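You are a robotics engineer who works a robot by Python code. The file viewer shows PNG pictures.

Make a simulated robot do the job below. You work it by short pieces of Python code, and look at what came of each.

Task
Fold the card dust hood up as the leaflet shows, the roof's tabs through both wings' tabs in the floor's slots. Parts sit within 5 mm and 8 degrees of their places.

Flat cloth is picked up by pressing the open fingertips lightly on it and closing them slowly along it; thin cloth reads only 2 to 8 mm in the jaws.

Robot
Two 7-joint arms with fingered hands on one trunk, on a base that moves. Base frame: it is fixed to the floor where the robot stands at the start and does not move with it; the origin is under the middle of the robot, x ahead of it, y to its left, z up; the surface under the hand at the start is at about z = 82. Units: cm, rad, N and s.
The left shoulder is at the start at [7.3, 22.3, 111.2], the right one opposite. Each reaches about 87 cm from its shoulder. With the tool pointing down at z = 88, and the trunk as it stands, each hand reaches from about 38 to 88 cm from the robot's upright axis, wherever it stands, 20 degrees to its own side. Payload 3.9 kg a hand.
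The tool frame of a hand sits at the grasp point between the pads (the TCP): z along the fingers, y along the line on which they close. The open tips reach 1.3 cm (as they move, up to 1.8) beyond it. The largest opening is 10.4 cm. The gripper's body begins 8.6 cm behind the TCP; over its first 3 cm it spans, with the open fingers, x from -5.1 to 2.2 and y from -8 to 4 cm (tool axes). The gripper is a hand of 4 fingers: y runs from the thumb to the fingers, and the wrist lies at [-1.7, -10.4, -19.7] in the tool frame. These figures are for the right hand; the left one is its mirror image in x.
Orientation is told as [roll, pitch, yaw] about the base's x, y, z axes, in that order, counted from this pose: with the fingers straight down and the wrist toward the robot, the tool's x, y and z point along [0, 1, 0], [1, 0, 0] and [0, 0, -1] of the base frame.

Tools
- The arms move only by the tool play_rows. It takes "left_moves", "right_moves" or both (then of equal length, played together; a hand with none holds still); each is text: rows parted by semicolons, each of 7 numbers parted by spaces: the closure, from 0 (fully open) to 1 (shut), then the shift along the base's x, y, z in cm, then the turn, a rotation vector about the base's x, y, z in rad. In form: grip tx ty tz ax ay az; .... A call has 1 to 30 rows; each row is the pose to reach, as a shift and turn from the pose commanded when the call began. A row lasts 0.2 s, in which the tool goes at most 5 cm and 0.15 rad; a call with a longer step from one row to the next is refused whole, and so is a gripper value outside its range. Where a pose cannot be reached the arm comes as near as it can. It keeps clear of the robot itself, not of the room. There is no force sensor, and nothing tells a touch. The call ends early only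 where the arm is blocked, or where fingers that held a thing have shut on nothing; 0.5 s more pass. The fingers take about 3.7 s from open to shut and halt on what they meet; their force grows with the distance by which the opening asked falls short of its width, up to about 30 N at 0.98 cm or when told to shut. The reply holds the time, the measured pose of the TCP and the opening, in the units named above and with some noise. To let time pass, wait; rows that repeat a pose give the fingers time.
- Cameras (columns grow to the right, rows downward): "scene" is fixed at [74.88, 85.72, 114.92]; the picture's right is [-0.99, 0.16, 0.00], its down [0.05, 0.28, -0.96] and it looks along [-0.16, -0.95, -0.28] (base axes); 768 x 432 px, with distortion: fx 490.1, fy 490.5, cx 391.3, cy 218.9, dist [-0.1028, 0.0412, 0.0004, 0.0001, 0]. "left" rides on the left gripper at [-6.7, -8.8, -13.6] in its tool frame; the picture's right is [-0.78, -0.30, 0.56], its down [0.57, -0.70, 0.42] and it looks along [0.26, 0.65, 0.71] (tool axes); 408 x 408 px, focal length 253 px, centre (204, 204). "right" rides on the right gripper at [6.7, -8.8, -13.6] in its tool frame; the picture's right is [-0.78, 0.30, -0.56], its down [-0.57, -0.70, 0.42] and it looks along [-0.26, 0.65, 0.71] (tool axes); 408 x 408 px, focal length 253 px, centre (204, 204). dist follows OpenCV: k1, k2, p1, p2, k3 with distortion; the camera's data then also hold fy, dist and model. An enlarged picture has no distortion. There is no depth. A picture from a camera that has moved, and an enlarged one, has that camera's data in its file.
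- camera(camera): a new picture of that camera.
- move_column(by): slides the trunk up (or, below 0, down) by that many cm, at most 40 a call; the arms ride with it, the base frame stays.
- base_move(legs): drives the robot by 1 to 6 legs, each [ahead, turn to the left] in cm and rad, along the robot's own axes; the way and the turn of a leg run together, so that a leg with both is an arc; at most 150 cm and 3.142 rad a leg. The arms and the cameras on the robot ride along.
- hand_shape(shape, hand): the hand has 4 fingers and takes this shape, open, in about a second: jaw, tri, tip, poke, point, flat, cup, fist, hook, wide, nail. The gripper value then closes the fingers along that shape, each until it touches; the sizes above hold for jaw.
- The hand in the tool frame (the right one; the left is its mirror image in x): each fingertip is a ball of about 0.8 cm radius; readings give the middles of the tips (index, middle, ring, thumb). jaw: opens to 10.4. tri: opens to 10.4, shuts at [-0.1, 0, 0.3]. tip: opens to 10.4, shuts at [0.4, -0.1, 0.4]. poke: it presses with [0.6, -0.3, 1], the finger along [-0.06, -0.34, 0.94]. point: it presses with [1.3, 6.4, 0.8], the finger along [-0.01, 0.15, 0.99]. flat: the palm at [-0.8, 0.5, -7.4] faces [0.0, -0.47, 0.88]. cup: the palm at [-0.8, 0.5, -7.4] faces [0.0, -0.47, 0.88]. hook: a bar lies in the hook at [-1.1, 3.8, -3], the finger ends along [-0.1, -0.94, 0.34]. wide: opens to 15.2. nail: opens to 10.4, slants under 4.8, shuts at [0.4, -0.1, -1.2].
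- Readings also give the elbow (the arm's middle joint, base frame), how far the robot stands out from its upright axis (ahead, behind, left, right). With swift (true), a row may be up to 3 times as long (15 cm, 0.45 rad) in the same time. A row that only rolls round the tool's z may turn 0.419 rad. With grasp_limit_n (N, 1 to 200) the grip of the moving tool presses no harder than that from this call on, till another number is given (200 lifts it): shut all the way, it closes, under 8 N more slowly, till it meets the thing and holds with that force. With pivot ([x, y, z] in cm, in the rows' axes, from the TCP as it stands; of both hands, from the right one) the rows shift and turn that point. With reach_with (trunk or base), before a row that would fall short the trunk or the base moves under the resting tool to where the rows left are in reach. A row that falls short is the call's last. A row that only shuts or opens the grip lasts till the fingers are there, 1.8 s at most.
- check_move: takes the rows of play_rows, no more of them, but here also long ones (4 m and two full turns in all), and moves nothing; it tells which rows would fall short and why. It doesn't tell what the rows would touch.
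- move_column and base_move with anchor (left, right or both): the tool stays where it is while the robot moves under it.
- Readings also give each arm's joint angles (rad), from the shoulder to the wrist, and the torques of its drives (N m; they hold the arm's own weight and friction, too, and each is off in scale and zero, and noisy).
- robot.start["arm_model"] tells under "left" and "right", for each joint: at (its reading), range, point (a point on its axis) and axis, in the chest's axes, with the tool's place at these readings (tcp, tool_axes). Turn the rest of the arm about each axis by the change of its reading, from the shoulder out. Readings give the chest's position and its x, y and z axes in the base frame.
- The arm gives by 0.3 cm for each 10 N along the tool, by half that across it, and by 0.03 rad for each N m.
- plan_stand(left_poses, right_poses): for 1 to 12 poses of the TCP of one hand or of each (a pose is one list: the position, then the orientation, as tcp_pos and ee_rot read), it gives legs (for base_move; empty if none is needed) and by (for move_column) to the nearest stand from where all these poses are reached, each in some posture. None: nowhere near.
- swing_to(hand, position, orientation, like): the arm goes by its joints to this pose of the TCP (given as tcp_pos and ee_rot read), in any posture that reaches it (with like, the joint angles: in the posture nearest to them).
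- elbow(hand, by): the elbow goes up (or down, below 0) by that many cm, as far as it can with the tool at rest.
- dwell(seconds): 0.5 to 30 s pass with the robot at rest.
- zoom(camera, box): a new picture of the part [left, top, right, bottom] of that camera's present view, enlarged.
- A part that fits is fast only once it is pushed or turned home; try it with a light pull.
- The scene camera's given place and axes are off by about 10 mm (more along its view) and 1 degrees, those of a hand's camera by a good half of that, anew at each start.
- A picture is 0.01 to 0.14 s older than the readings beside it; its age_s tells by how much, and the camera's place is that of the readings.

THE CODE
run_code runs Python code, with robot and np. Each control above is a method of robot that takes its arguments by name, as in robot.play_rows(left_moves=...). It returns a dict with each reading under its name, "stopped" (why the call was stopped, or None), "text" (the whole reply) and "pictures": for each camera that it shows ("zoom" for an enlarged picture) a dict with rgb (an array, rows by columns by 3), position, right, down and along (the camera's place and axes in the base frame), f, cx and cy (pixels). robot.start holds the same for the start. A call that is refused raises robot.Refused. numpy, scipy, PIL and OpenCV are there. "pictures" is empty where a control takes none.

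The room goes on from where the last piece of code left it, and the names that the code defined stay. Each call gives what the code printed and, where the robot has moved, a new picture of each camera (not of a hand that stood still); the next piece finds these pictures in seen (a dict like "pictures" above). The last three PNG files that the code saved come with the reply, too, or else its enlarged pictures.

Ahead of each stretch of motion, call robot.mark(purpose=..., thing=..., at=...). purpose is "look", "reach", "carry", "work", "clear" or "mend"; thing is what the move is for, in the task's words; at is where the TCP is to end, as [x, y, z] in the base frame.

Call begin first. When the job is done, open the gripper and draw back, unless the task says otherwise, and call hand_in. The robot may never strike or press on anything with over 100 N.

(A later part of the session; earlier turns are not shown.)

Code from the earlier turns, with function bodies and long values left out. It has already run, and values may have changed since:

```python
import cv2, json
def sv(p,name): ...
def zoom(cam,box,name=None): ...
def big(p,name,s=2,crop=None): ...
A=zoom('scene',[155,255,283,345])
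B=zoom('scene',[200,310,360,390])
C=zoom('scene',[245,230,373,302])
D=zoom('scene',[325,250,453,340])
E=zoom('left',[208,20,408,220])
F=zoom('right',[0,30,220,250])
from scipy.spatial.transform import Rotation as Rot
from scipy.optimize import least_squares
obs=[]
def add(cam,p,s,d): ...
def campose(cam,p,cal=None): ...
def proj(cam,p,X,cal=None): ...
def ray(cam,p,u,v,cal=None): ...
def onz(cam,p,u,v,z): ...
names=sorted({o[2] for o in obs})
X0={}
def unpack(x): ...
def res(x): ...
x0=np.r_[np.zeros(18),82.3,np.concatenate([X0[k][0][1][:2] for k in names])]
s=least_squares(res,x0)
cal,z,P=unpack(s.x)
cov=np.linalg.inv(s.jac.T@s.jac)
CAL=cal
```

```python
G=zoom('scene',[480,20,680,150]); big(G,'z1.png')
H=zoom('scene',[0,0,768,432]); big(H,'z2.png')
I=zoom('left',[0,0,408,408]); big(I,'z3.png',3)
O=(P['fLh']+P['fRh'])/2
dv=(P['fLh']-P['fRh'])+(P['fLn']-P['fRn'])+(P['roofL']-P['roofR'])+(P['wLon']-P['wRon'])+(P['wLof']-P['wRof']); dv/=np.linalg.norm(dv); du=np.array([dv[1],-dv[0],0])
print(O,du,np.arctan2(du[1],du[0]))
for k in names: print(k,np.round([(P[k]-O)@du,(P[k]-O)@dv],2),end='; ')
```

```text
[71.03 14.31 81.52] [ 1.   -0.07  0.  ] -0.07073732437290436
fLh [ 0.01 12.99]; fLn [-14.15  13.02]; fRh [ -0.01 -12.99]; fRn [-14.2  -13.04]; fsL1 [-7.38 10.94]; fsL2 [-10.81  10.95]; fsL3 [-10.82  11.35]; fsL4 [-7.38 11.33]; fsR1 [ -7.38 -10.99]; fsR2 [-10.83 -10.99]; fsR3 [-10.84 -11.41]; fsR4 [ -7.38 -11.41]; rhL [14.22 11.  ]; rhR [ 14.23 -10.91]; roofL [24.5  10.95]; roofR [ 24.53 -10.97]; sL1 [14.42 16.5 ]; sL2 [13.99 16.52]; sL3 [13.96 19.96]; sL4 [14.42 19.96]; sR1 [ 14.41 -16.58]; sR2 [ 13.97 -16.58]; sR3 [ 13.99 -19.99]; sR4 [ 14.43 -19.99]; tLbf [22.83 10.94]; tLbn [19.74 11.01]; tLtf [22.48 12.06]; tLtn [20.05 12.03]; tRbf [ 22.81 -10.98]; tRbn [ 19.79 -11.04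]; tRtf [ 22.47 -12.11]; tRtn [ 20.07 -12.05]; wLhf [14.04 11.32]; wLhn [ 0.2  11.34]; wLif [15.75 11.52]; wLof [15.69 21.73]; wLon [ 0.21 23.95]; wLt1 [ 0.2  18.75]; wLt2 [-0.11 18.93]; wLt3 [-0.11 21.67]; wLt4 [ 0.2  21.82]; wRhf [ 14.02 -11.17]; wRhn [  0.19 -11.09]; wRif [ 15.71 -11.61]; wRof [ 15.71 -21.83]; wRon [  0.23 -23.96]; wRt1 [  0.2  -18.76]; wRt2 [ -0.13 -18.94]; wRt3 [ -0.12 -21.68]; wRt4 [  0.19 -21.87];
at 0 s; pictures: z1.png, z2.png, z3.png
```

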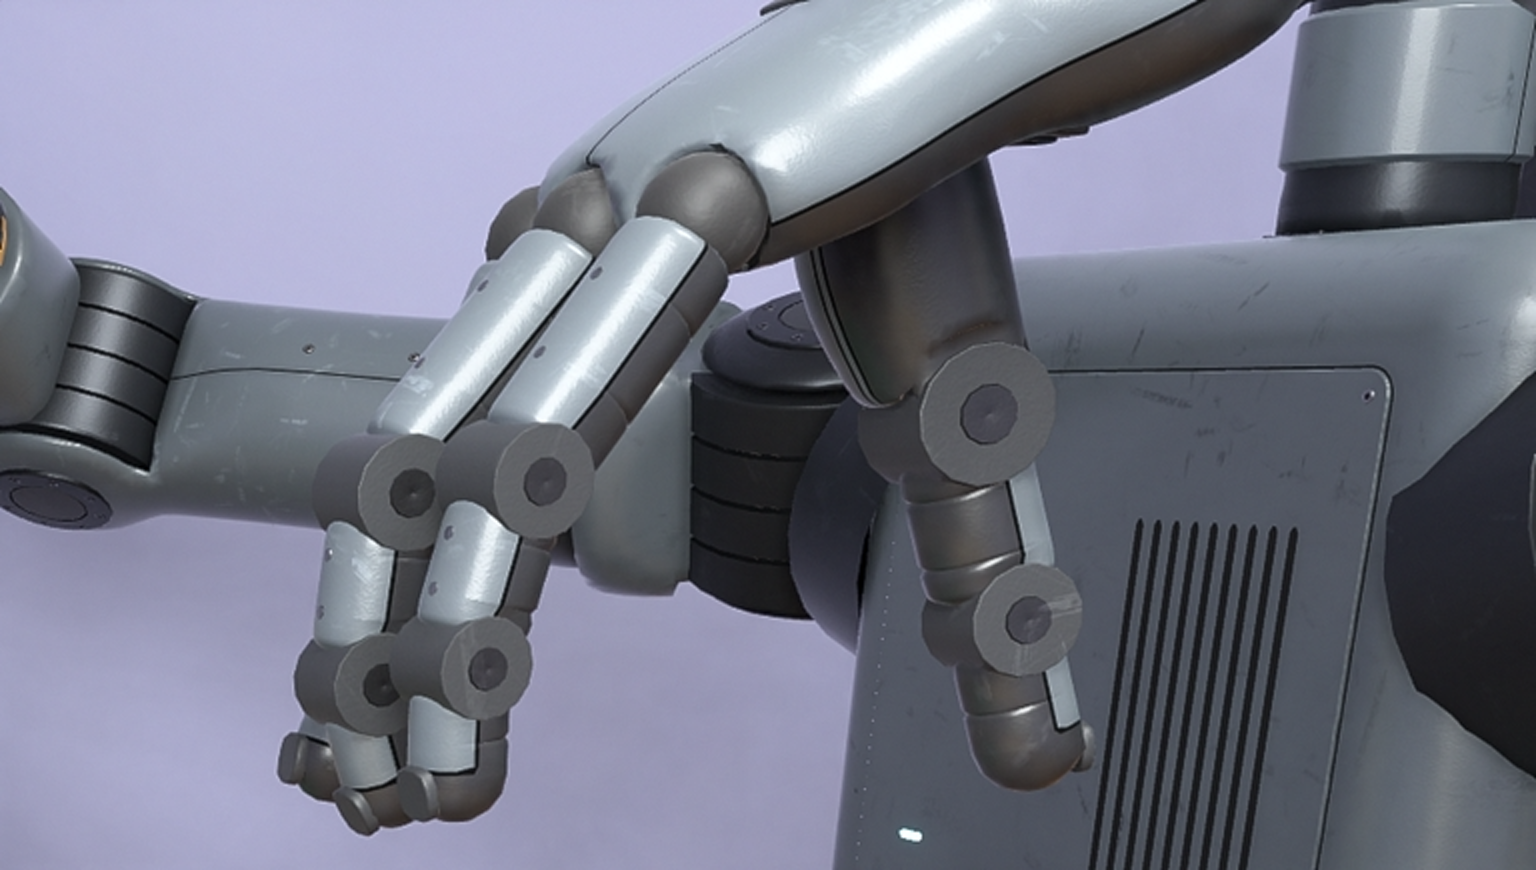

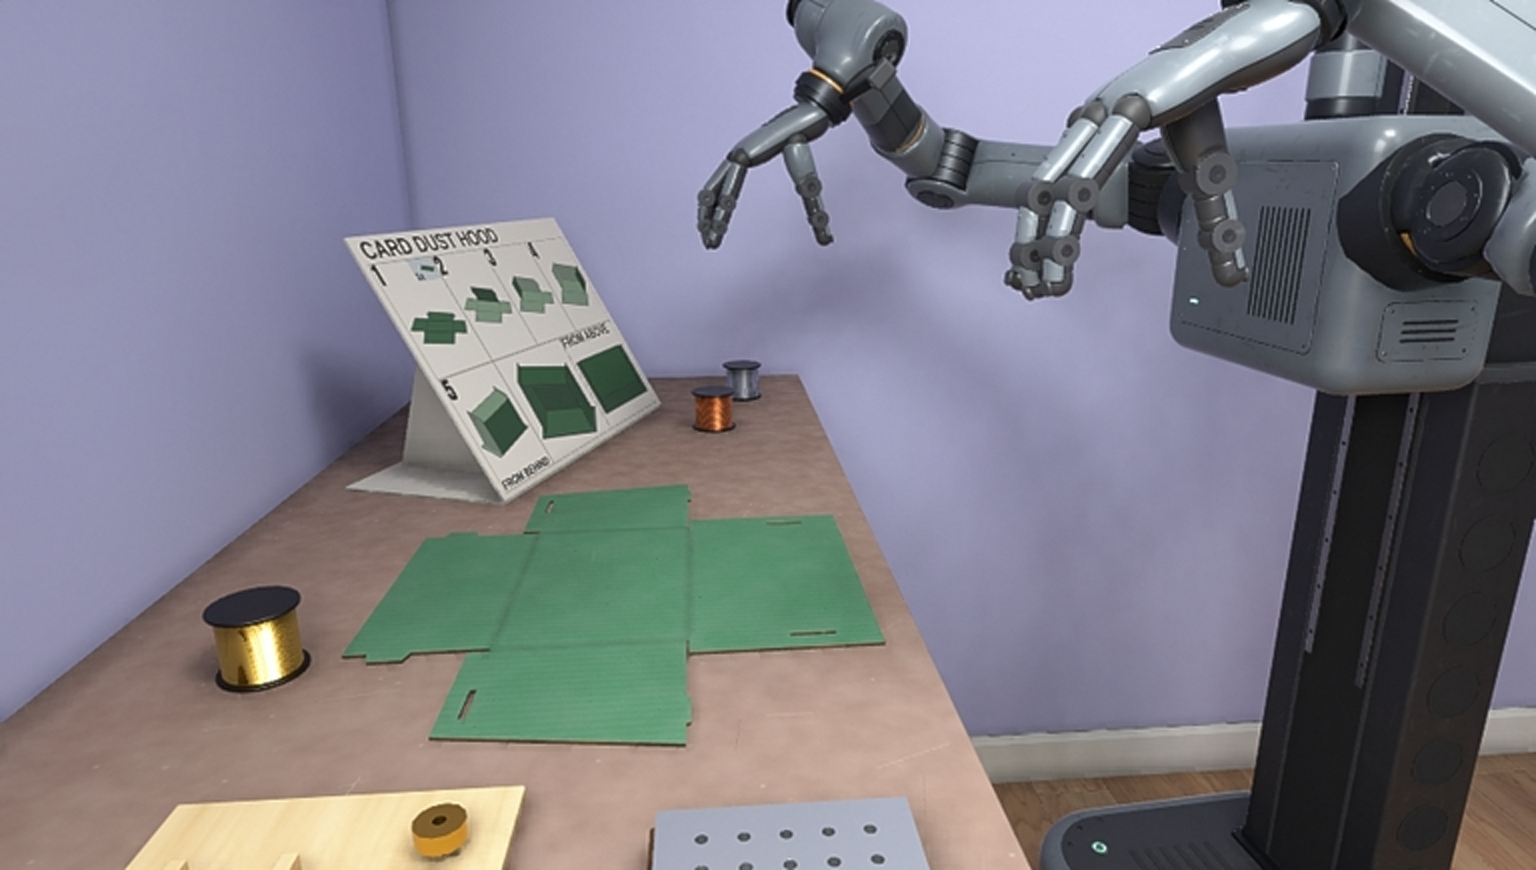

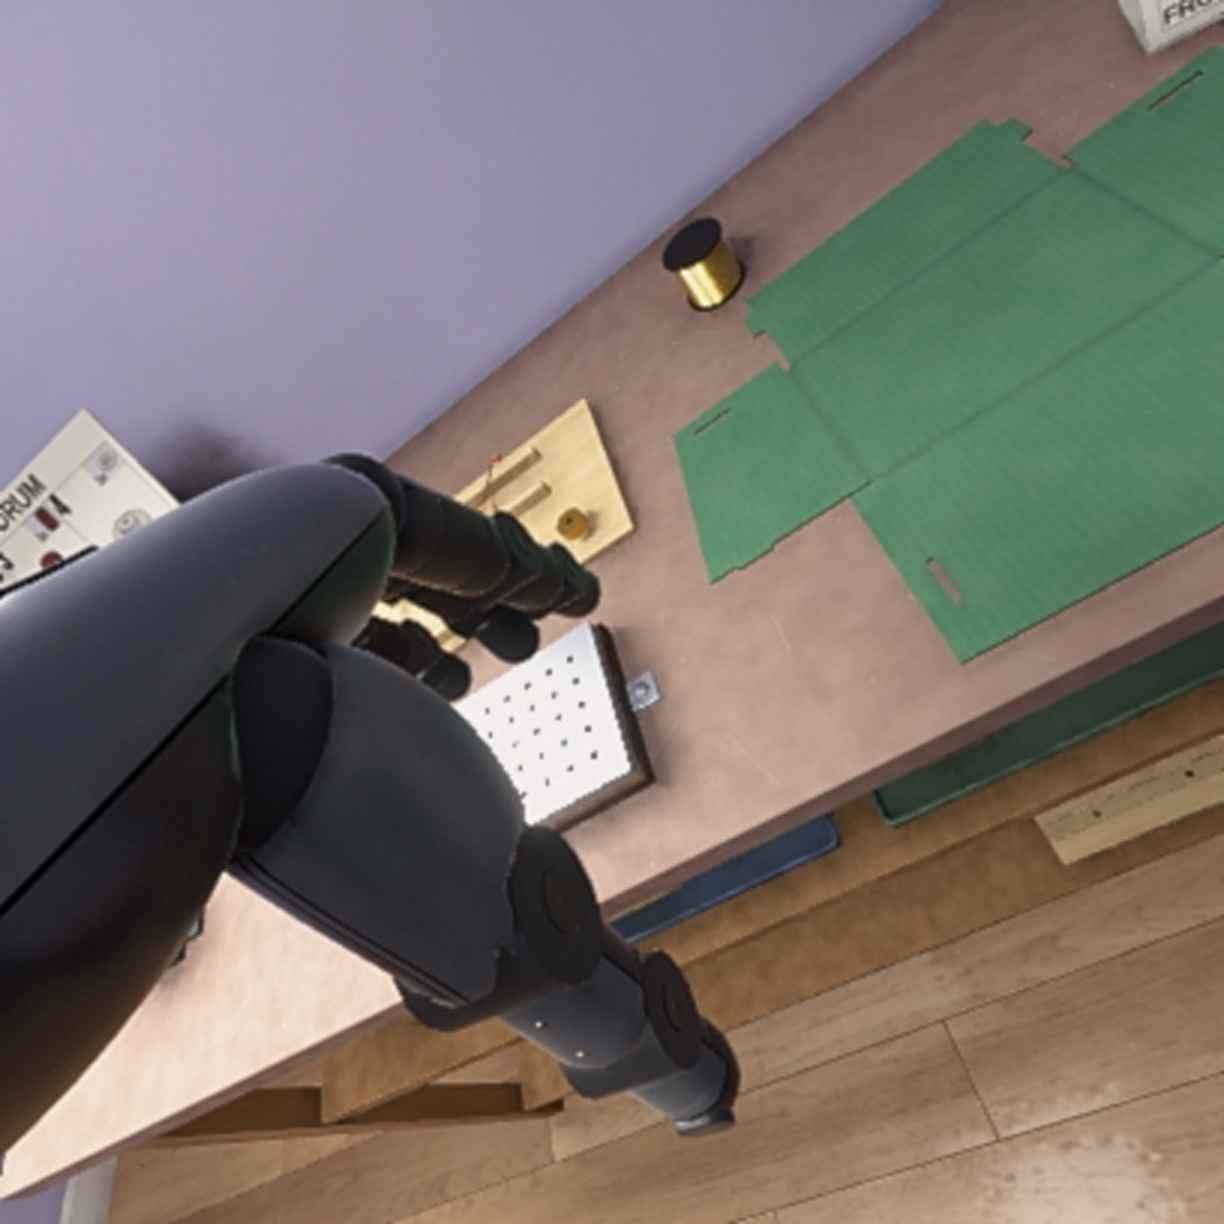

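```python
G1=zoom('scene',[490,95,570,150]); big(G1,'z1.png')
G2=zoom('scene',[325,50,445,120]); big(G2,'z2.png')
G3=zoom('left',[190,310,260,385]); big(G3,'z3.png',2)
zt=81.25
def U(u,s): return (u+.5)/s-.5
for n,(u,v,z) in dict(spool=(263,668,zt),leafL=(505,502,zt),leafR=(661,407,zt),leafback=(346,488,zt),edge1=(800,376,zt),edge2=(1030,866,zt),boardn=(524,787,zt+1),boardf=(178,805,zt+1),back1=(0,722,zt),back2=(410,405,zt),basefront=(1040,850,25),basefront2=(1040,850,15),basefront3=(1040,850,35)).items():
    print(n,onz('scene',H,U(u,2),U(v,2),z))
for n,(u,v,z) in dict(board1=(585,401,zt+1),board2=(634,529,zt+1),blk=(607,630,zt),blk2=(655,780,zt),clip=(660,700,zt),edge=(600,905,zt),edge2=(1220,565,zt),leaf=(1148,55,zt)).items():
    print(n,onz('left',I,U(u,3),U(v,3),z))
print(G1['f'],G2['f'],G3['f'])
```

```text
spool [101.3   23.92  81.25]
leafL [88.64 -7.85 81.25]
leafR [ 70.9  -45.59  81.25]
leafback [106.32 -15.54  81.25]
edge1 [ 47.   -62.71  81.25]
edge2 [56.78 50.97 81.25]
boardn [81.88 41.76 82.25]
boardf [99.79 40.14 82.25]
back1 [115.24  28.13  81.25]
back2 [107.48 -53.58  81.25]
basefront [ 23.09 -11.72  25.  ]
basefront2 [ 17.27 -22.69  15.  ]
basefront3 [28.9  -0.75 35.  ]
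board1 [99.35 40.   82.25]
board2 [81.47 41.32 82.25]
blk [75.4  47.12 81.25]
blk2 [62.21 48.01 81.25]
clip [67.25 45.43 81.25]
edge [56.82 54.75 81.25]
edge2 [55.15 15.84 81.25]
leaf [88.87 -6.94 81.25]
3741.8 2965.4 1376.6
at 0 s; pictures: z1.png, z2.png, z3.png
```

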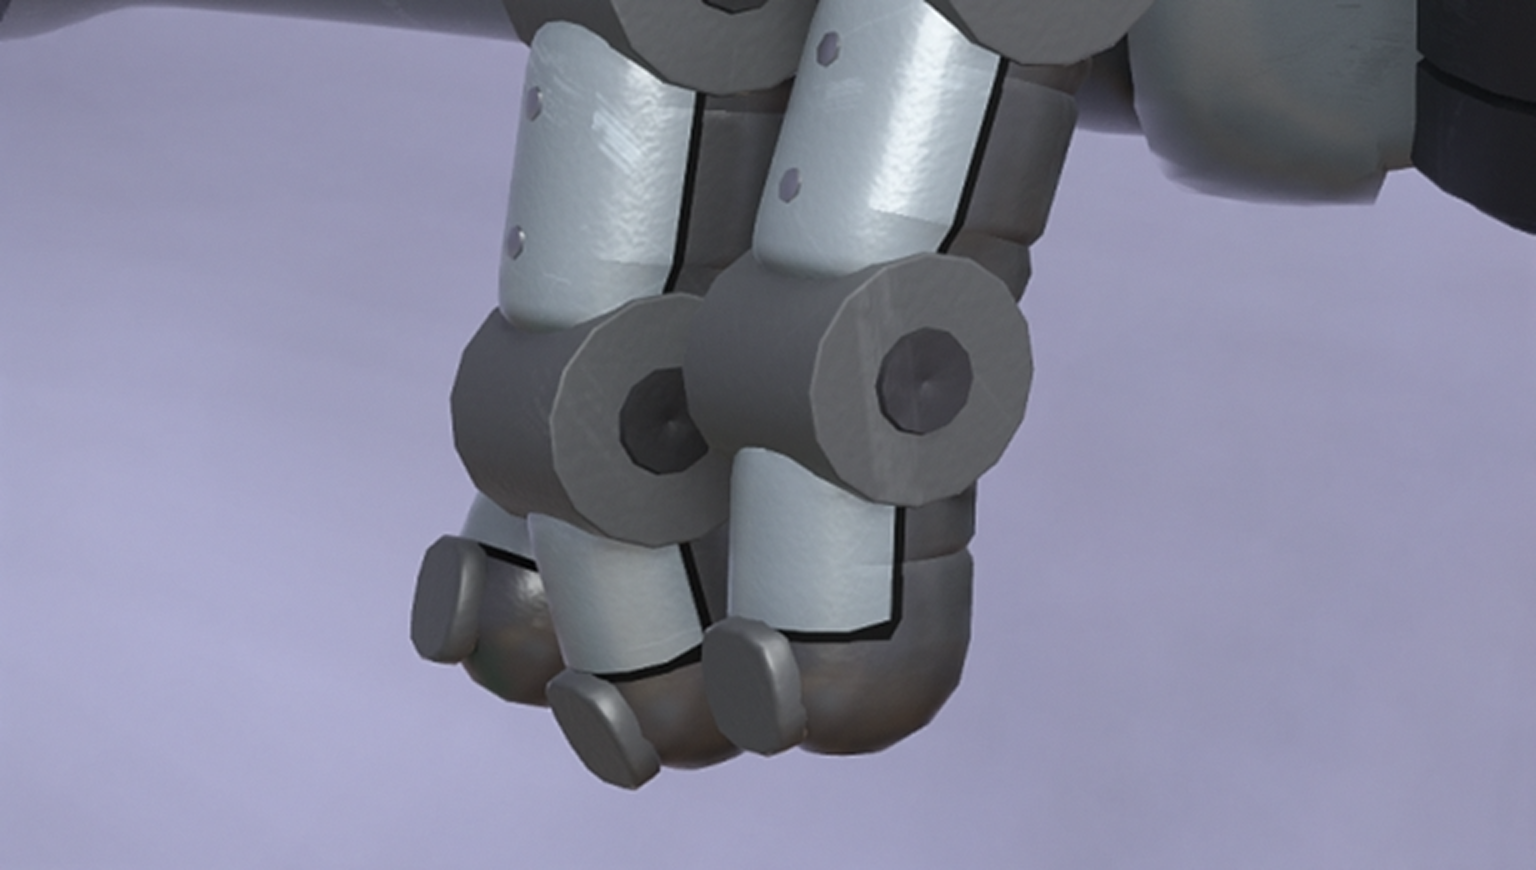

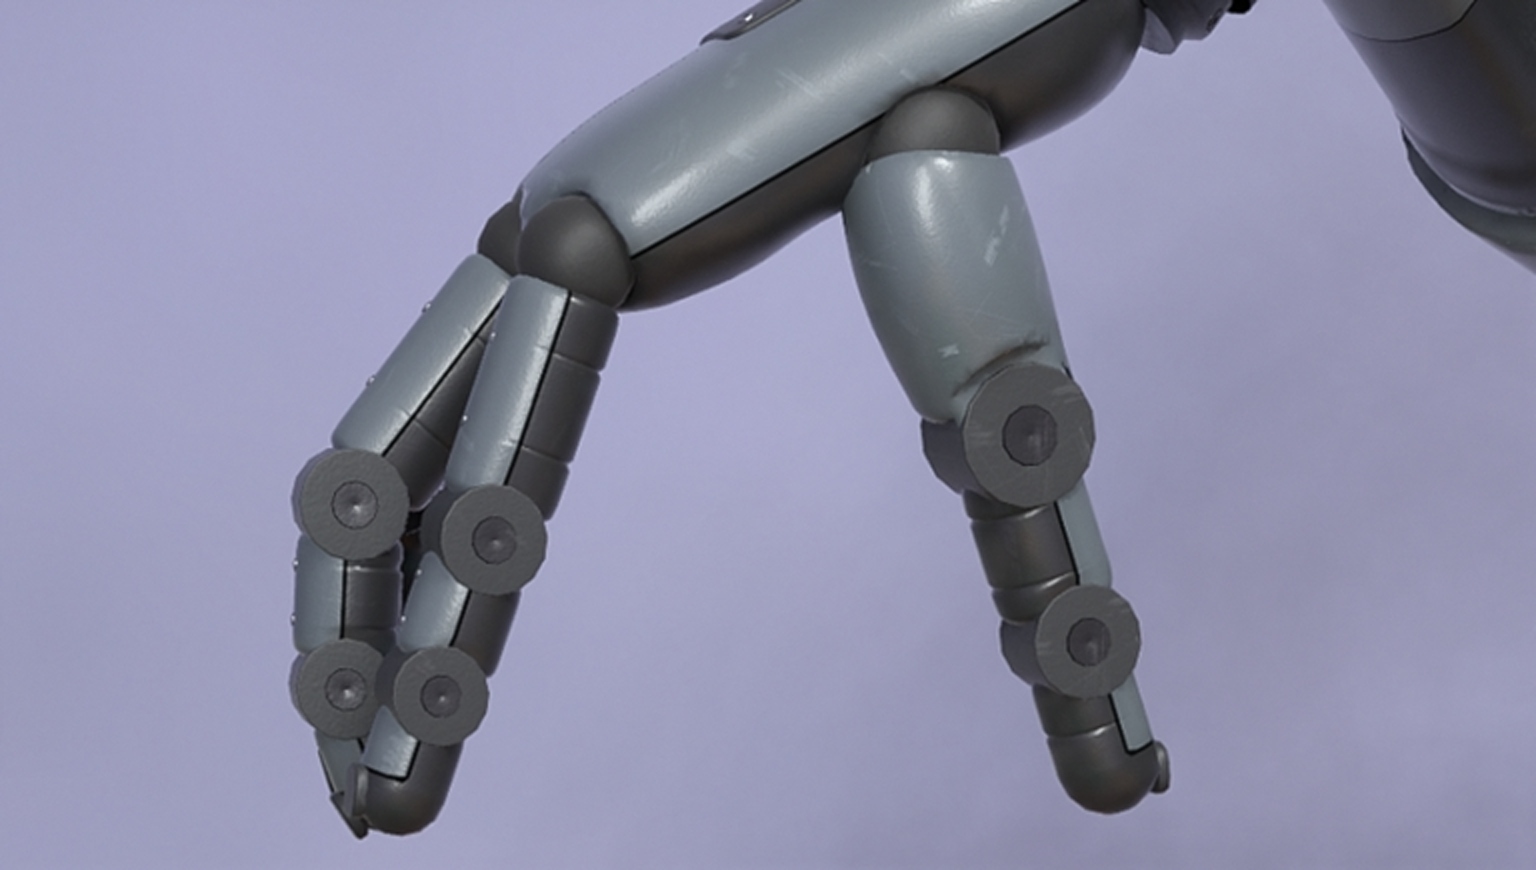

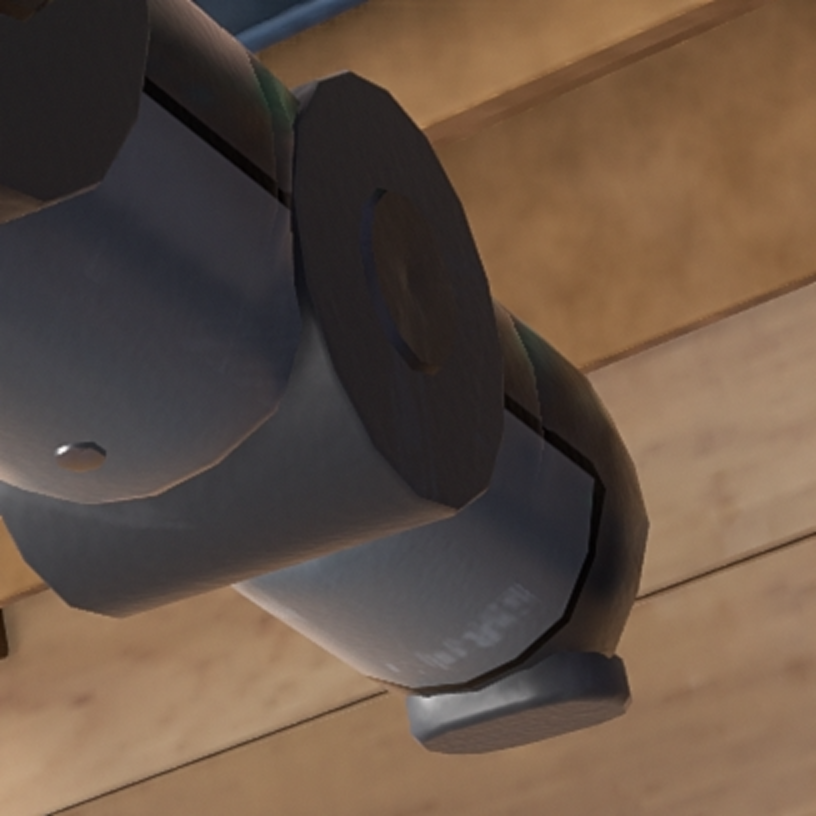

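```python
R0=np.array([[0,1,0],[1,0,0],[0,0,-1]],float).T
def Rof(rpy): return Rot.from_euler('xyz',rpy).as_matrix()@R0
def rpyof(R): return Rot.from_matrix(R@R0.T).as_euler('xyz')
r=robot.camera(camera='scene'); print(r.keys())
for n,(u,v,z) in dict(leg=(560,1108,0),shelf1=(900,925,0),shelf1b=(900,925,15),shelf1c=(900,925,30)).items():
    print(n,onz('left',I,U(u,3),U(v,3),z))
# card thickness
for k,p,vb in (('wLon',B,706),('wLof',B,675),('fLn',D,740),('roofL',A,740)):
    for t in (.25,.3): print(k,t,(proj('scene',p,P[k]-[0,0,t])+.5)*2-.5,(proj('scene',p,P[k])+.5)*2-.5,vb)
r=robot.plan_stand(left_poses=[[78,18,83,0,0,-1.5],[84,36,83,0,0,-1.5],[84,25,90,0,0,-1.5],[58,18,83,0,0,-1.0]],right_poses=[[95,10,82,0,0.2,-.07],[85,10,90,0,0,-.07],[80,-10,82,0,0,1.2],[62,10,97,0,-.5,0]])
print(r['text'])
```

```text
dict_keys(['stopped', 'text', 'taken', 'pictures'])
leg [ 65.41 120.13   0.  ]
shelf1 [65.8  53.64  0.  ]
shelf1b [62.46 50.84 15.  ]
shelf1c [59.11 48.03 30.  ]
wLon 0.25 [1347.46  705.85] [1346.77  687.91] 706
wLon 0.3 [1347.6   709.44] [1346.77  687.91] 706
wLof 0.25 [ 77.19 675.29] [ 74.91 657.53] 675
wLof 0.3 [ 77.65 678.84] [ 74.91 657.53] 675
fLn 0.25 [1310.52  739.75] [1311.  724.] 740
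fLn 0.3 [1310.42  742.9 ] [1311.  724.] 740
roofL 0.25 [223.51 739.13] [221.09 723.49] 740
roofL 0.3 [223.99 742.26] [221.09 723.49] 740
legs: [[0.0, 0.464], [33.54, 0.0], [0.0, -0.464]]
by: -20.0
at 0 s; pictures: scene
```

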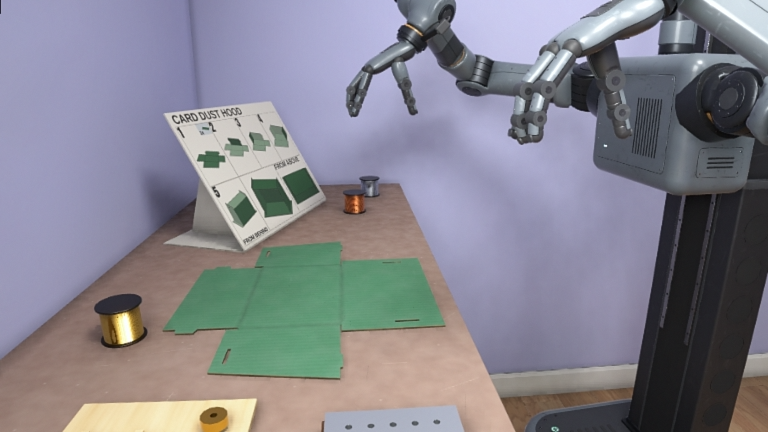

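```python
AM=robot.start['arm_model']
def fk(h,q,pts=False):
    m=AM[h]; R=np.eye(3); t=np.zeros(3); ps=[]; axs=[]
    for i in range(7):
        p=np.array(m['point'][i]); a=np.array(m['axis'][i]); ps.append(R@p+t); axs.append(R@a)
        Ri=cv2.Rodrigues(a/np.linalg.norm(a)*(q[i]-m['at'][i]))[0]
        t=t+R@(p-Ri@p); R=R@Ri
    T=R@np.array(m['tcp'])+t; Rt=R@np.array(m['tool_axes']).T
    return (T,Rt,np.array(ps),np.array(axs)) if pts else (T,Rt)
def ik(h,pos,R,stand,q0=None,n=60):
    x,y,th,zc=stand; Rc=Rot.from_euler('z',th).as_matrix(); p=Rc.T@(np.array(pos)-[x,y,zc]); Rr=Rc.T@R
    rg=np.array(AM[h]['range']); q=np.array(AM[h]['at'] if q0 is None else q0,float)
    for it in range(n):
        T,Rt,ps,ax=fk(h,q,True); e=np.r_[(p-T)/30,cv2.Rodrigues(Rr@Rt.T)[0].ravel()]
        J=np.vstack([np.cross(ax,T-ps).T/30,ax.T]); Ji=J.T@np.linalg.inv(J@J.T+1e-3*np.eye(6))
        g=-((q-rg.mean(1))/(np.diff(rg).ravel()/2))**5*.2
        dq=Ji@e+(np.eye(7)-Ji@J)@g*(it<n-10); dq*=min(1,.3/max(abs(dq).max(),1e-9)); q=np.clip(q+dq,rg[:,0]+.03,rg[:,1]-.03)
    T,Rt,ps,ax=fk(h,q,True)
    return q,np.linalg.norm(p-T),np.linalg.norm(cv2.Rodrigues(Rr@Rt.T)[0]),(ps@Rc.T+[x,y,zc])
tests={'right':[[95,10,82,0,0.2,-.07],[91,10,82,0,0.05,-.07],[85,10,90,0,0,-.07],[80,-10,82,0,0,1.2],[80,-10,82,0,0,0],[80,-8,82,0,0,-1.4],[62,10,97,0,-.5,0]],'left':[[78,18,83,0,0,-1.5],[84,36,83,0,0,-1.5],[84,25,90,0,0,-1.5],[84,36,83,0,0,0],[84,34,83,0,0,1.4],[58,18,83,0,0,-1.0],[95,18,82,0,.2,-.07]]}
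for st in ([20,2,.2,111],[22,5,.1,111],[24,12,-.05,111],[24,12,-.05,103]):
    print(st)
    for h in tests:
        for t in tests[h]:
            q,ep,er,ps=ik(h,t[:3],Rof(t[3:]),st); print(' ',h,t,q,round(ep,1),round(er,2),ps[3])
```

```text
[20, 2, 0.2, 111]
  right [95, 10, 82, 0, 0.2, -0.07] [ 1.47  0.34 -1.46  0.41 -1.72  1.06 -2.44] 0.0 0.0 [ 61.32 -10.94 109.8 ]
  right [91, 10, 82, 0, 0.05, -0.07] [ 1.54  0.58 -1.63  0.99 -1.89  1.   -1.97] 0.0 0.0 [ 62.23 -17.02 113.47]
  right [85, 10, 90, 0, 0, -0.07] [ 1.7   0.77 -1.62  1.39 -1.92  1.16 -1.77] 0.0 0.0 [ 61.3  -21.03 119.44]
  right [80, -10, 82, 0, 0, 1.2] [ 0.53  1.02 -0.45  1.42 -1.55  1.15 -2.97] 3.9 1.01 [ 50.23 -37.71  99.37]
  right [80, -10, 82, 0, 0, 0] [ 1.14  1.38 -1.29  1.89 -2.2   1.01 -1.93] 0.0 0.0 [ 52.7  -39.13 113.53]
  right [80, -8, 82, 0, 0, -1.4] [ 1.64  0.85 -1.86  1.39 -1.68  1.61 -0.7 ] 0.0 0.0 [ 61.1  -23.88 117.86]
  right [62, 10, 97, 0, -0.5, 0] [ 2.38  0.58 -1.85  2.26 -2.    1.53 -0.75] 0.0 0.0 [ 52.19 -12.3  135.18]
  left [78, 18, 83, 0, 0, -1.5] [ 1.02  0.66 -0.85  1.42  1.67 -1.3  -0.92] 0.0 0.0 [ 46.15  41.54 102.  ]
  left [84, 36, 83, 0, 0, -1.5] [ 1.26  0.49 -0.64  0.47  1.6  -1.6  -1.57] 0.6 0.01 [ 50.88  36.05 107.17]
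  left [84, 25, 90, 0, 0, -1.5] [ 1.26  0.59 -0.81  0.96  1.78 -1.5  -1.15] 0.0 0.0 [ 49.84  38.52 107.77]
  left [84, 36, 83, 0, 0, 0] [ 0.82  0.89 -0.84  1.58  0.83 -1.04  0.61] 0.0 0.0 [ 39.78  47.22 100.89]
  left [84, 34, 83, 0, 0, 1.4] [ 1.25  0.63 -1.32  1.28  0.87 -1.71  2.11] 0.0 0.0 [ 49.14  39.31 106.47]
  left [58, 18, 83, 0, 0, -1.0] [ 0.29  1.01 -0.59  2.46  1.07 -1.18 -0.06] 0.0 0.0 [27.15 49.72 95.82]
  left [95, 18, 82, 0, 0.2, -0.07] [ 1.5   0.05 -1.48  0.28  1.59 -0.95  0.28] 1.1 0.01 [ 53.02  21.64 108.22]
[22, 5, 0.1, 111]
  right [95, 10, 82, 0, 0.2, -0.07] [ 1.49  0.33 -1.49  0.51 -1.71  1.06 -2.41] 0.0 0.0 [ 61.79 -11.42 110.23]
  right [91, 10, 82, 0, 0.05, -0.07] [ 1.57  0.54 -1.64  1.04 -1.89  0.99 -1.97] 0.0 0.0 [ 62.19 -16.82 113.84]
  right [85, 10, 90, 0, 0, -0.07] [ 1.72  0.73 -1.62  1.43 -1.92  1.15 -1.78] 0.0 0.0 [ 60.98 -20.76 119.81]
  right [80, -10, 82, 0, 0, 1.2] [ 0.59  0.97 -0.5   1.41 -1.55  1.18 -2.97] 4.1 1.06 [ 49.57 -36.19  99.06]
  right [80, -10, 82, 0, 0, 0] [ 1.18  1.34 -1.33  1.9  -2.19  0.98 -1.97] 0.0 0.0 [ 51.5  -38.35 113.54]
  right [80, -8, 82, 0, 0, -1.4] [ 1.67  0.8  -1.86  1.42 -1.69  1.59 -0.72] 0.0 0.0 [ 60.7  -23.39 118.23]
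  right [62, 10, 97, 0, -0.5, 0] [ 2.41  0.56 -1.81  2.32 -2.01  1.52 -0.73] 0.0 0.0 [ 51.94 -11.75 135.69]
  left [78, 18, 83, 0, 0, -1.5] [ 0.89  0.81 -0.8   1.66  1.63 -1.25 -0.78] 0.0 0.0 [ 48.35  46.04 101.14]
  left [84, 36, 83, 0, 0, -1.5] [ 0.99  0.83 -0.7   1.08  1.78 -1.49 -1.29] 0.0 0.0 [ 49.7   45.97 103.95]
  left [84, 25, 90, 0, 0, -1.5] [ 1.09  0.82 -0.77  1.33  1.8  -1.42 -0.97] 0.0 0.0 [ 51.16  45.04 106.12]
  left [84, 36, 83, 0, 0, 0] [ 0.66  1.05 -0.76  1.8   0.78 -1.08  0.75] 0.0 0.0 [ 41.31  51.51 100.98]
  left [84, 34, 83, 0, 0, 1.4] [ 1.28  0.84 -1.43  1.55  1.   -1.73  2.3 ] 0.0 0.0 [ 52.45  44.14 109.21]
  left [58, 18, 83, 0, 0, -1.0] [ 0.05  0.91 -0.47  2.48  0.9  -1.29 -0.02] 4.5 0.11 [28.4  50.1  92.33]
  left [95, 18, 82, 0, 0.2, -0.07] [ 1.24  0.4  -1.09  0.95  1.   -1.14  0.63] 0.0 0.0 [ 56.16  33.22 104.59]
[24, 12, -0.05, 111]
  right [95, 10, 82, 0, 0.2, -0.07] [ 1.5   0.33 -1.5   0.61 -1.69  1.03 -2.46] 0.0 0.0 [ 60.91 -10.09 110.55]
  right [91, 10, 82, 0, 0.05, -0.07] [ 1.58  0.54 -1.64  1.11 -1.89  0.95 -2.03] 0.0 0.0 [ 60.51 -15.35 114.12]
  right [85, 10, 90, 0, 0, -0.07] [ 1.72  0.74 -1.6   1.51 -1.93  1.1  -1.85] 0.0 0.0 [ 58.59 -19.56 119.82]
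  right [80, -10, 82, 0, 0, 1.2] [ 0.68  0.87 -0.51  1.27 -1.55  1.28 -2.97] 4.7 1.22 [ 47.87 -30.56  98.58]
  right [80, -10, 82, 0, 0, 0] [ 1.21  1.32 -1.37  1.85 -2.12  0.88 -2.14] 0.0 0.0 [ 47.32 -34.88 113.69]
  right [80, -8, 82, 0, 0, -1.4] [ 1.67  0.79 -1.85  1.46 -1.76  1.55 -0.8 ] 0.0 0.0 [ 58.14 -21.54 118.33]
  right [62, 10, 97, 0, -0.5, 0] [ 2.4   0.66 -1.79  2.48 -2.12  1.48 -0.74] 0.0 0.0 [ 50.6  -11.86 136.04]
  left [78, 18, 83, 0, 0, -1.5] [ 0.75  0.93 -0.75  1.9   1.53 -1.17 -0.56] 0.0 0.0 [ 52.88  52.21 100.33]
  left [84, 36, 83, 0, 0, -1.5] [ 0.69  1.04 -0.54  1.53  1.77 -1.37 -1.04] 0.0 0.0 [ 50.72  55.08 102.08]
  left [84, 25, 90, 0, 0, -1.5] [ 0.9   0.99 -0.67  1.66  1.75 -1.33 -0.74] 0.0 0.0 [ 54.49  52.66 104.75]
  left [84, 36, 83, 0, 0, 0] [ 0.46  1.17 -0.66  2.04  0.67 -1.15  0.98] 0.0 0.0 [ 45.17  58.24 101.21]
  left [84, 34, 83, 0, 0, 1.4] [ 1.36  1.01 -1.57  1.79  1.16 -1.74  2.55] 0.0 0.0 [ 58.31  49.39 112.74]
  left [58, 18, 83, 0, 0, -1.0] [-0.17  0.6  -0.55  2.48  0.5  -1.51 -0.01] 8.8 0.22 [30.19 49.05 86.26]
  left [95, 18, 82, 0, 0.2, -0.07] [ 1.14  0.61 -1.1   1.28  0.94 -1.22  0.89] 0.0 0.0 [ 60.7   41.27 103.91]
[24, 12, -0.05, 103]
  right [95, 10, 82, 0, 0.2, -0.07] [ 1.62  0.41 -1.47  0.69 -1.65  1.15 -2.47] 0.0 0.0 [ 60.95 -11.19 106.61]
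  right [91, 10, 82, 0, 0.05, -0.07] [ 1.67  0.62 -1.57  1.17 -1.81  1.06 -2.1 ] 0.0 0.0 [ 59.9  -16.52 109.77]
  right [85, 10, 90, 0, 0, -0.07] [ 1.81  0.8  -1.53  1.5  -1.81  1.19 -1.95] 0.0 0.0 [ 57.38 -20.13 115.04]
  right [80, -10, 82, 0, 0, 1.2] [ 0.75  0.92 -0.43  1.35 -1.54  1.41 -2.97] 4.3 1.1 [ 48.79 -31.16  92.92]
  right [80, -10, 82, 0, 0, 0] [ 1.28  1.4  -1.26  1.89 -1.95  0.99 -2.25] 0.0 0.0 [ 45.82 -35.5  108.24]
  right [80, -8, 82, 0, 0, -1.4] [ 1.84  0.87 -1.87  1.51 -1.64  1.62 -0.87] 0.0 0.0 [ 56.42 -22.09 115.26]
  right [62, 10, 97, 0, -0.5, 0] [ 2.34  0.97 -1.54  2.48 -1.98  1.52 -1.1 ] 0.0 0.0 [ 48.37 -20.33 127.39]
  left [78, 18, 83, 0, 0, -1.5] [ 0.89  1.01 -0.71  1.94  1.67 -1.24 -0.48] 0.0 0.0 [54.19 52.92 96.57]
  left [84, 36, 83, 0, 0, -1.5] [ 0.81  1.14 -0.54  1.57  1.88 -1.44 -0.96] 0.0 0.0 [51.29 56.03 98.1 ]
  left [84, 25, 90, 0, 0, -1.5] [ 1.06  1.06 -0.67  1.65  1.87 -1.41 -0.68] 0.0 0.0 [ 55.43  52.78 100.99]
  left [84, 36, 83, 0, 0, 0] [ 0.63  1.33 -0.66  2.12  0.89 -1.21  1.  ] 0.0 0.0 [46.17 59.45 99.11]
  left [84, 34, 83, 0, 0, 1.4] [ 1.69  1.08 -1.76  1.85  1.39 -1.71  2.53] 0.0 0.0 [ 57.48  48.74 112.61]
  left [58, 18, 83, 0, 0, -1.0] [ 0.02  0.89 -0.34  2.48  0.87 -1.52  0.29] 15.0 0.39 [36.51 55.64 84.19]
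  left [95, 18, 82, 0, 0.2, -0.07] [ 1.3   0.7  -1.15  1.35  1.1  -1.3   0.91] 0.0 0.0 [ 61.52  42.3  101.21]
at 0 s; pictures: none, as the robot has not moved
```

```python
LAST={}
def show(r,hs=('left','right')):
    LAST.update(r)
    print('t',r.get('time_s'),'stopped',r['stopped'])
    for h in hs: print(h,r[h+'_tcp_pos'],r[h+'_ee_rot'],'w',r[h+'_width'],'tips',r[h+'_fingertips'],'\n   q',r[h+'_joint angles'],'tau',r[h+'_joint torques'])
robot.mark(purpose='reach',thing='roof of the card dust hood',at=[93.5,8,82])
r1=robot.base_move(legs=[[22.5,0.17]]); show(r1); print(r1['text'])
r2=robot.hand_shape(shape='nail',hand='right'); show(r2); print(r2['robot x, y, heading'],r2['chest position'],r2['chest axes'])
```

```text
t 2.3 stopped None
left [61.96, 47.06, 109.24] [0.0, 0.0, 0.172] w 10.37 tips [[-1.22, 5.92, 0.36], [1.11, 6.04, 0.43], [3.6, 6.02, 0.02], [0.0, -6.01, 0.07]] 
   q [0.166, 1.326, 0.464, 2.232, 1.358, -1.689, 0.579] tau [8.96, 10.01, 6.44, 0.7, -1.12, 0.62, 0.21]
right [83.11, -0.46, 107.94] [0.0, 0.0, 0.174] w 10.38 tips [[1.16, 5.9, 0.26], [-1.11, 6.01, 0.4], [-3.54, 6.02, 0.01], [-0.01, -5.99, 0.14]] 
   q [1.316, 1.058, -0.716, 1.649, -1.983, 1.585, -2.377] tau [16.42, 7.41, 10.19, 0.3, -0.04, -0.61, 0.1]
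time_s: 2.3
left_tcp_pos: [61.96, 47.06, 109.24]
left_ee_rot: [0.0, 0.0, 0.172]
left_width: 10.37
left_shape: jaw
left_fingertips: [[-1.22, 5.92, 0.36], [1.11, 6.04, 0.43], [3.6, 6.02, 0.02], [0.0, -6.01, 0.07]]
left_joint angles: [0.166, 1.326, 0.464, 2.232, 1.358, -1.689, 0.579]
left_joint torques: [8.96, 10.01, 6.44, 0.7, -1.12, 0.62, 0.21]
left_elbow: [25.32, 53.86, 105.98]
right_tcp_pos: [83.11, -0.46, 107.94]
right_ee_rot: [0.0, 0.0, 0.174]
right_width: 10.38
right_shape: jaw
right_fingertips: [[1.16, 5.9, 0.26], [-1.11, 6.01, 0.4], [-3.54, 6.02, 0.01], [-0.01, -5.99, 0.14]]
right_joint angles: [1.316, 1.058, -0.716, 1.649, -1.983, 1.585, -2.377]
right_joint torques: [16.42, 7.41, 10.19, 0.3, -0.04, -0.61, 0.1]
right_elbow: [59.52, -32.68, 114.94]
trunk travel left (down, up): [-56.5, 37.5]
robot x, y, heading: [21.64, 1.93, 0.173]
stands out: [67.5, 23.5, 58.0, 48.3]
chest position: [21.92, 1.8, 111.03]
chest axes: [[0.9853, 0.1707, 0.0005], [-0.1707, 0.9853, 0.0001], [-0.0005, -0.0002, 1.0]]
t 3.2 stopped None
left [61.94, 47.25, 109.24] [0.0, 0.0, 0.174] w 10.37 tips [[-1.22, 5.92, 0.36], [1.11, 6.04, 0.43], [3.6, 6.02, 0.02], [0.0, -6.01, 0.07]] 
   q [0.166, 1.326, 0.464, 2.234, 1.358, -1.689, 0.579] tau [9.01, 10.09, 6.53, 0.34, -1.03, 0.69, 0.26]
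right [83.05, -0.5, 107.79] [0.0, 0.0, 0.174] w 9.82 tips [[1.28, 5.8, 0.31], [-1.02, -0.29, -4.43], [-3.02, -0.76, -5.07], [-0.01, -5.99, 0.14]] 
   q [1.316, 1.058, -0.716, 1.649, -1.983, 1.585, -2.377] tau [16.98, 6.81, 10.02, -0.06, 0.0, -0.48, 0.1]
[21.63, 1.93, 0.175] [21.93, 1.87, 111.14] [[0.9852, 0.1714, -0.0002], [-0.1714, 0.9852, -0.0001], [0.0001, 0.0001, 1.0]]
at 3 s; pictures: scene, right, left
```

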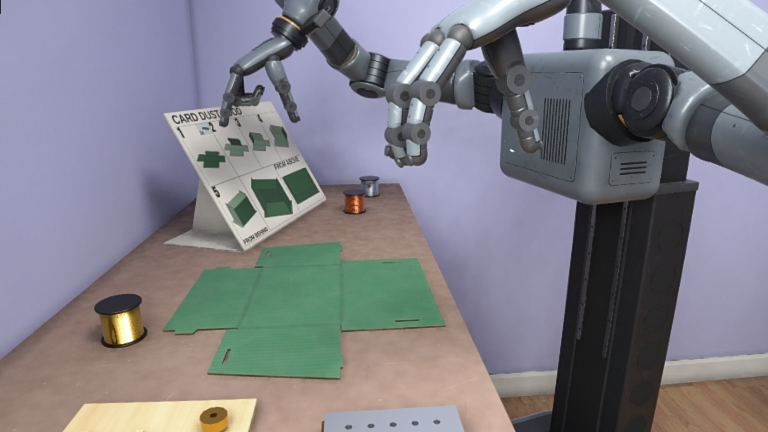

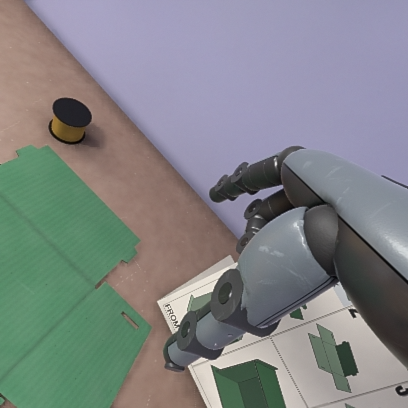

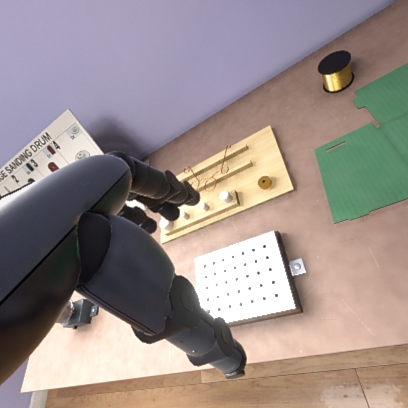

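```python
E2=zoom('left',[258,60,408,230]); big(E2,'z1.png',3)
F2=zoom('right',[0,130,220,408]); big(F2,'z2.png',3)
G4=zoom('scene',[205,50,333,135]); big(G4,'z3.png',2)
print(E2['rgb'].shape,F2['rgb'].shape)
for i in range(5):
    p=zoom('right',[0,130,220,408]); print(p['position'],np.round(p['along'],4).tolist())
```

```text
(408, 408, 3) (408, 408, 3)
[ 73.18   4.61 121.74] [0.6836, -0.1493, -0.7143]
[ 73.18   4.61 121.74] [0.6836, -0.1493, -0.7143]
[ 73.18   4.61 121.74] [0.6836, -0.1493, -0.7143]
[ 73.18   4.61 121.74] [0.6836, -0.1493, -0.7143]
[ 73.18   4.61 121.74] [0.6836, -0.1493, -0.7143]
at 3 s; pictures: z1.png, z2.png, z3.png
```

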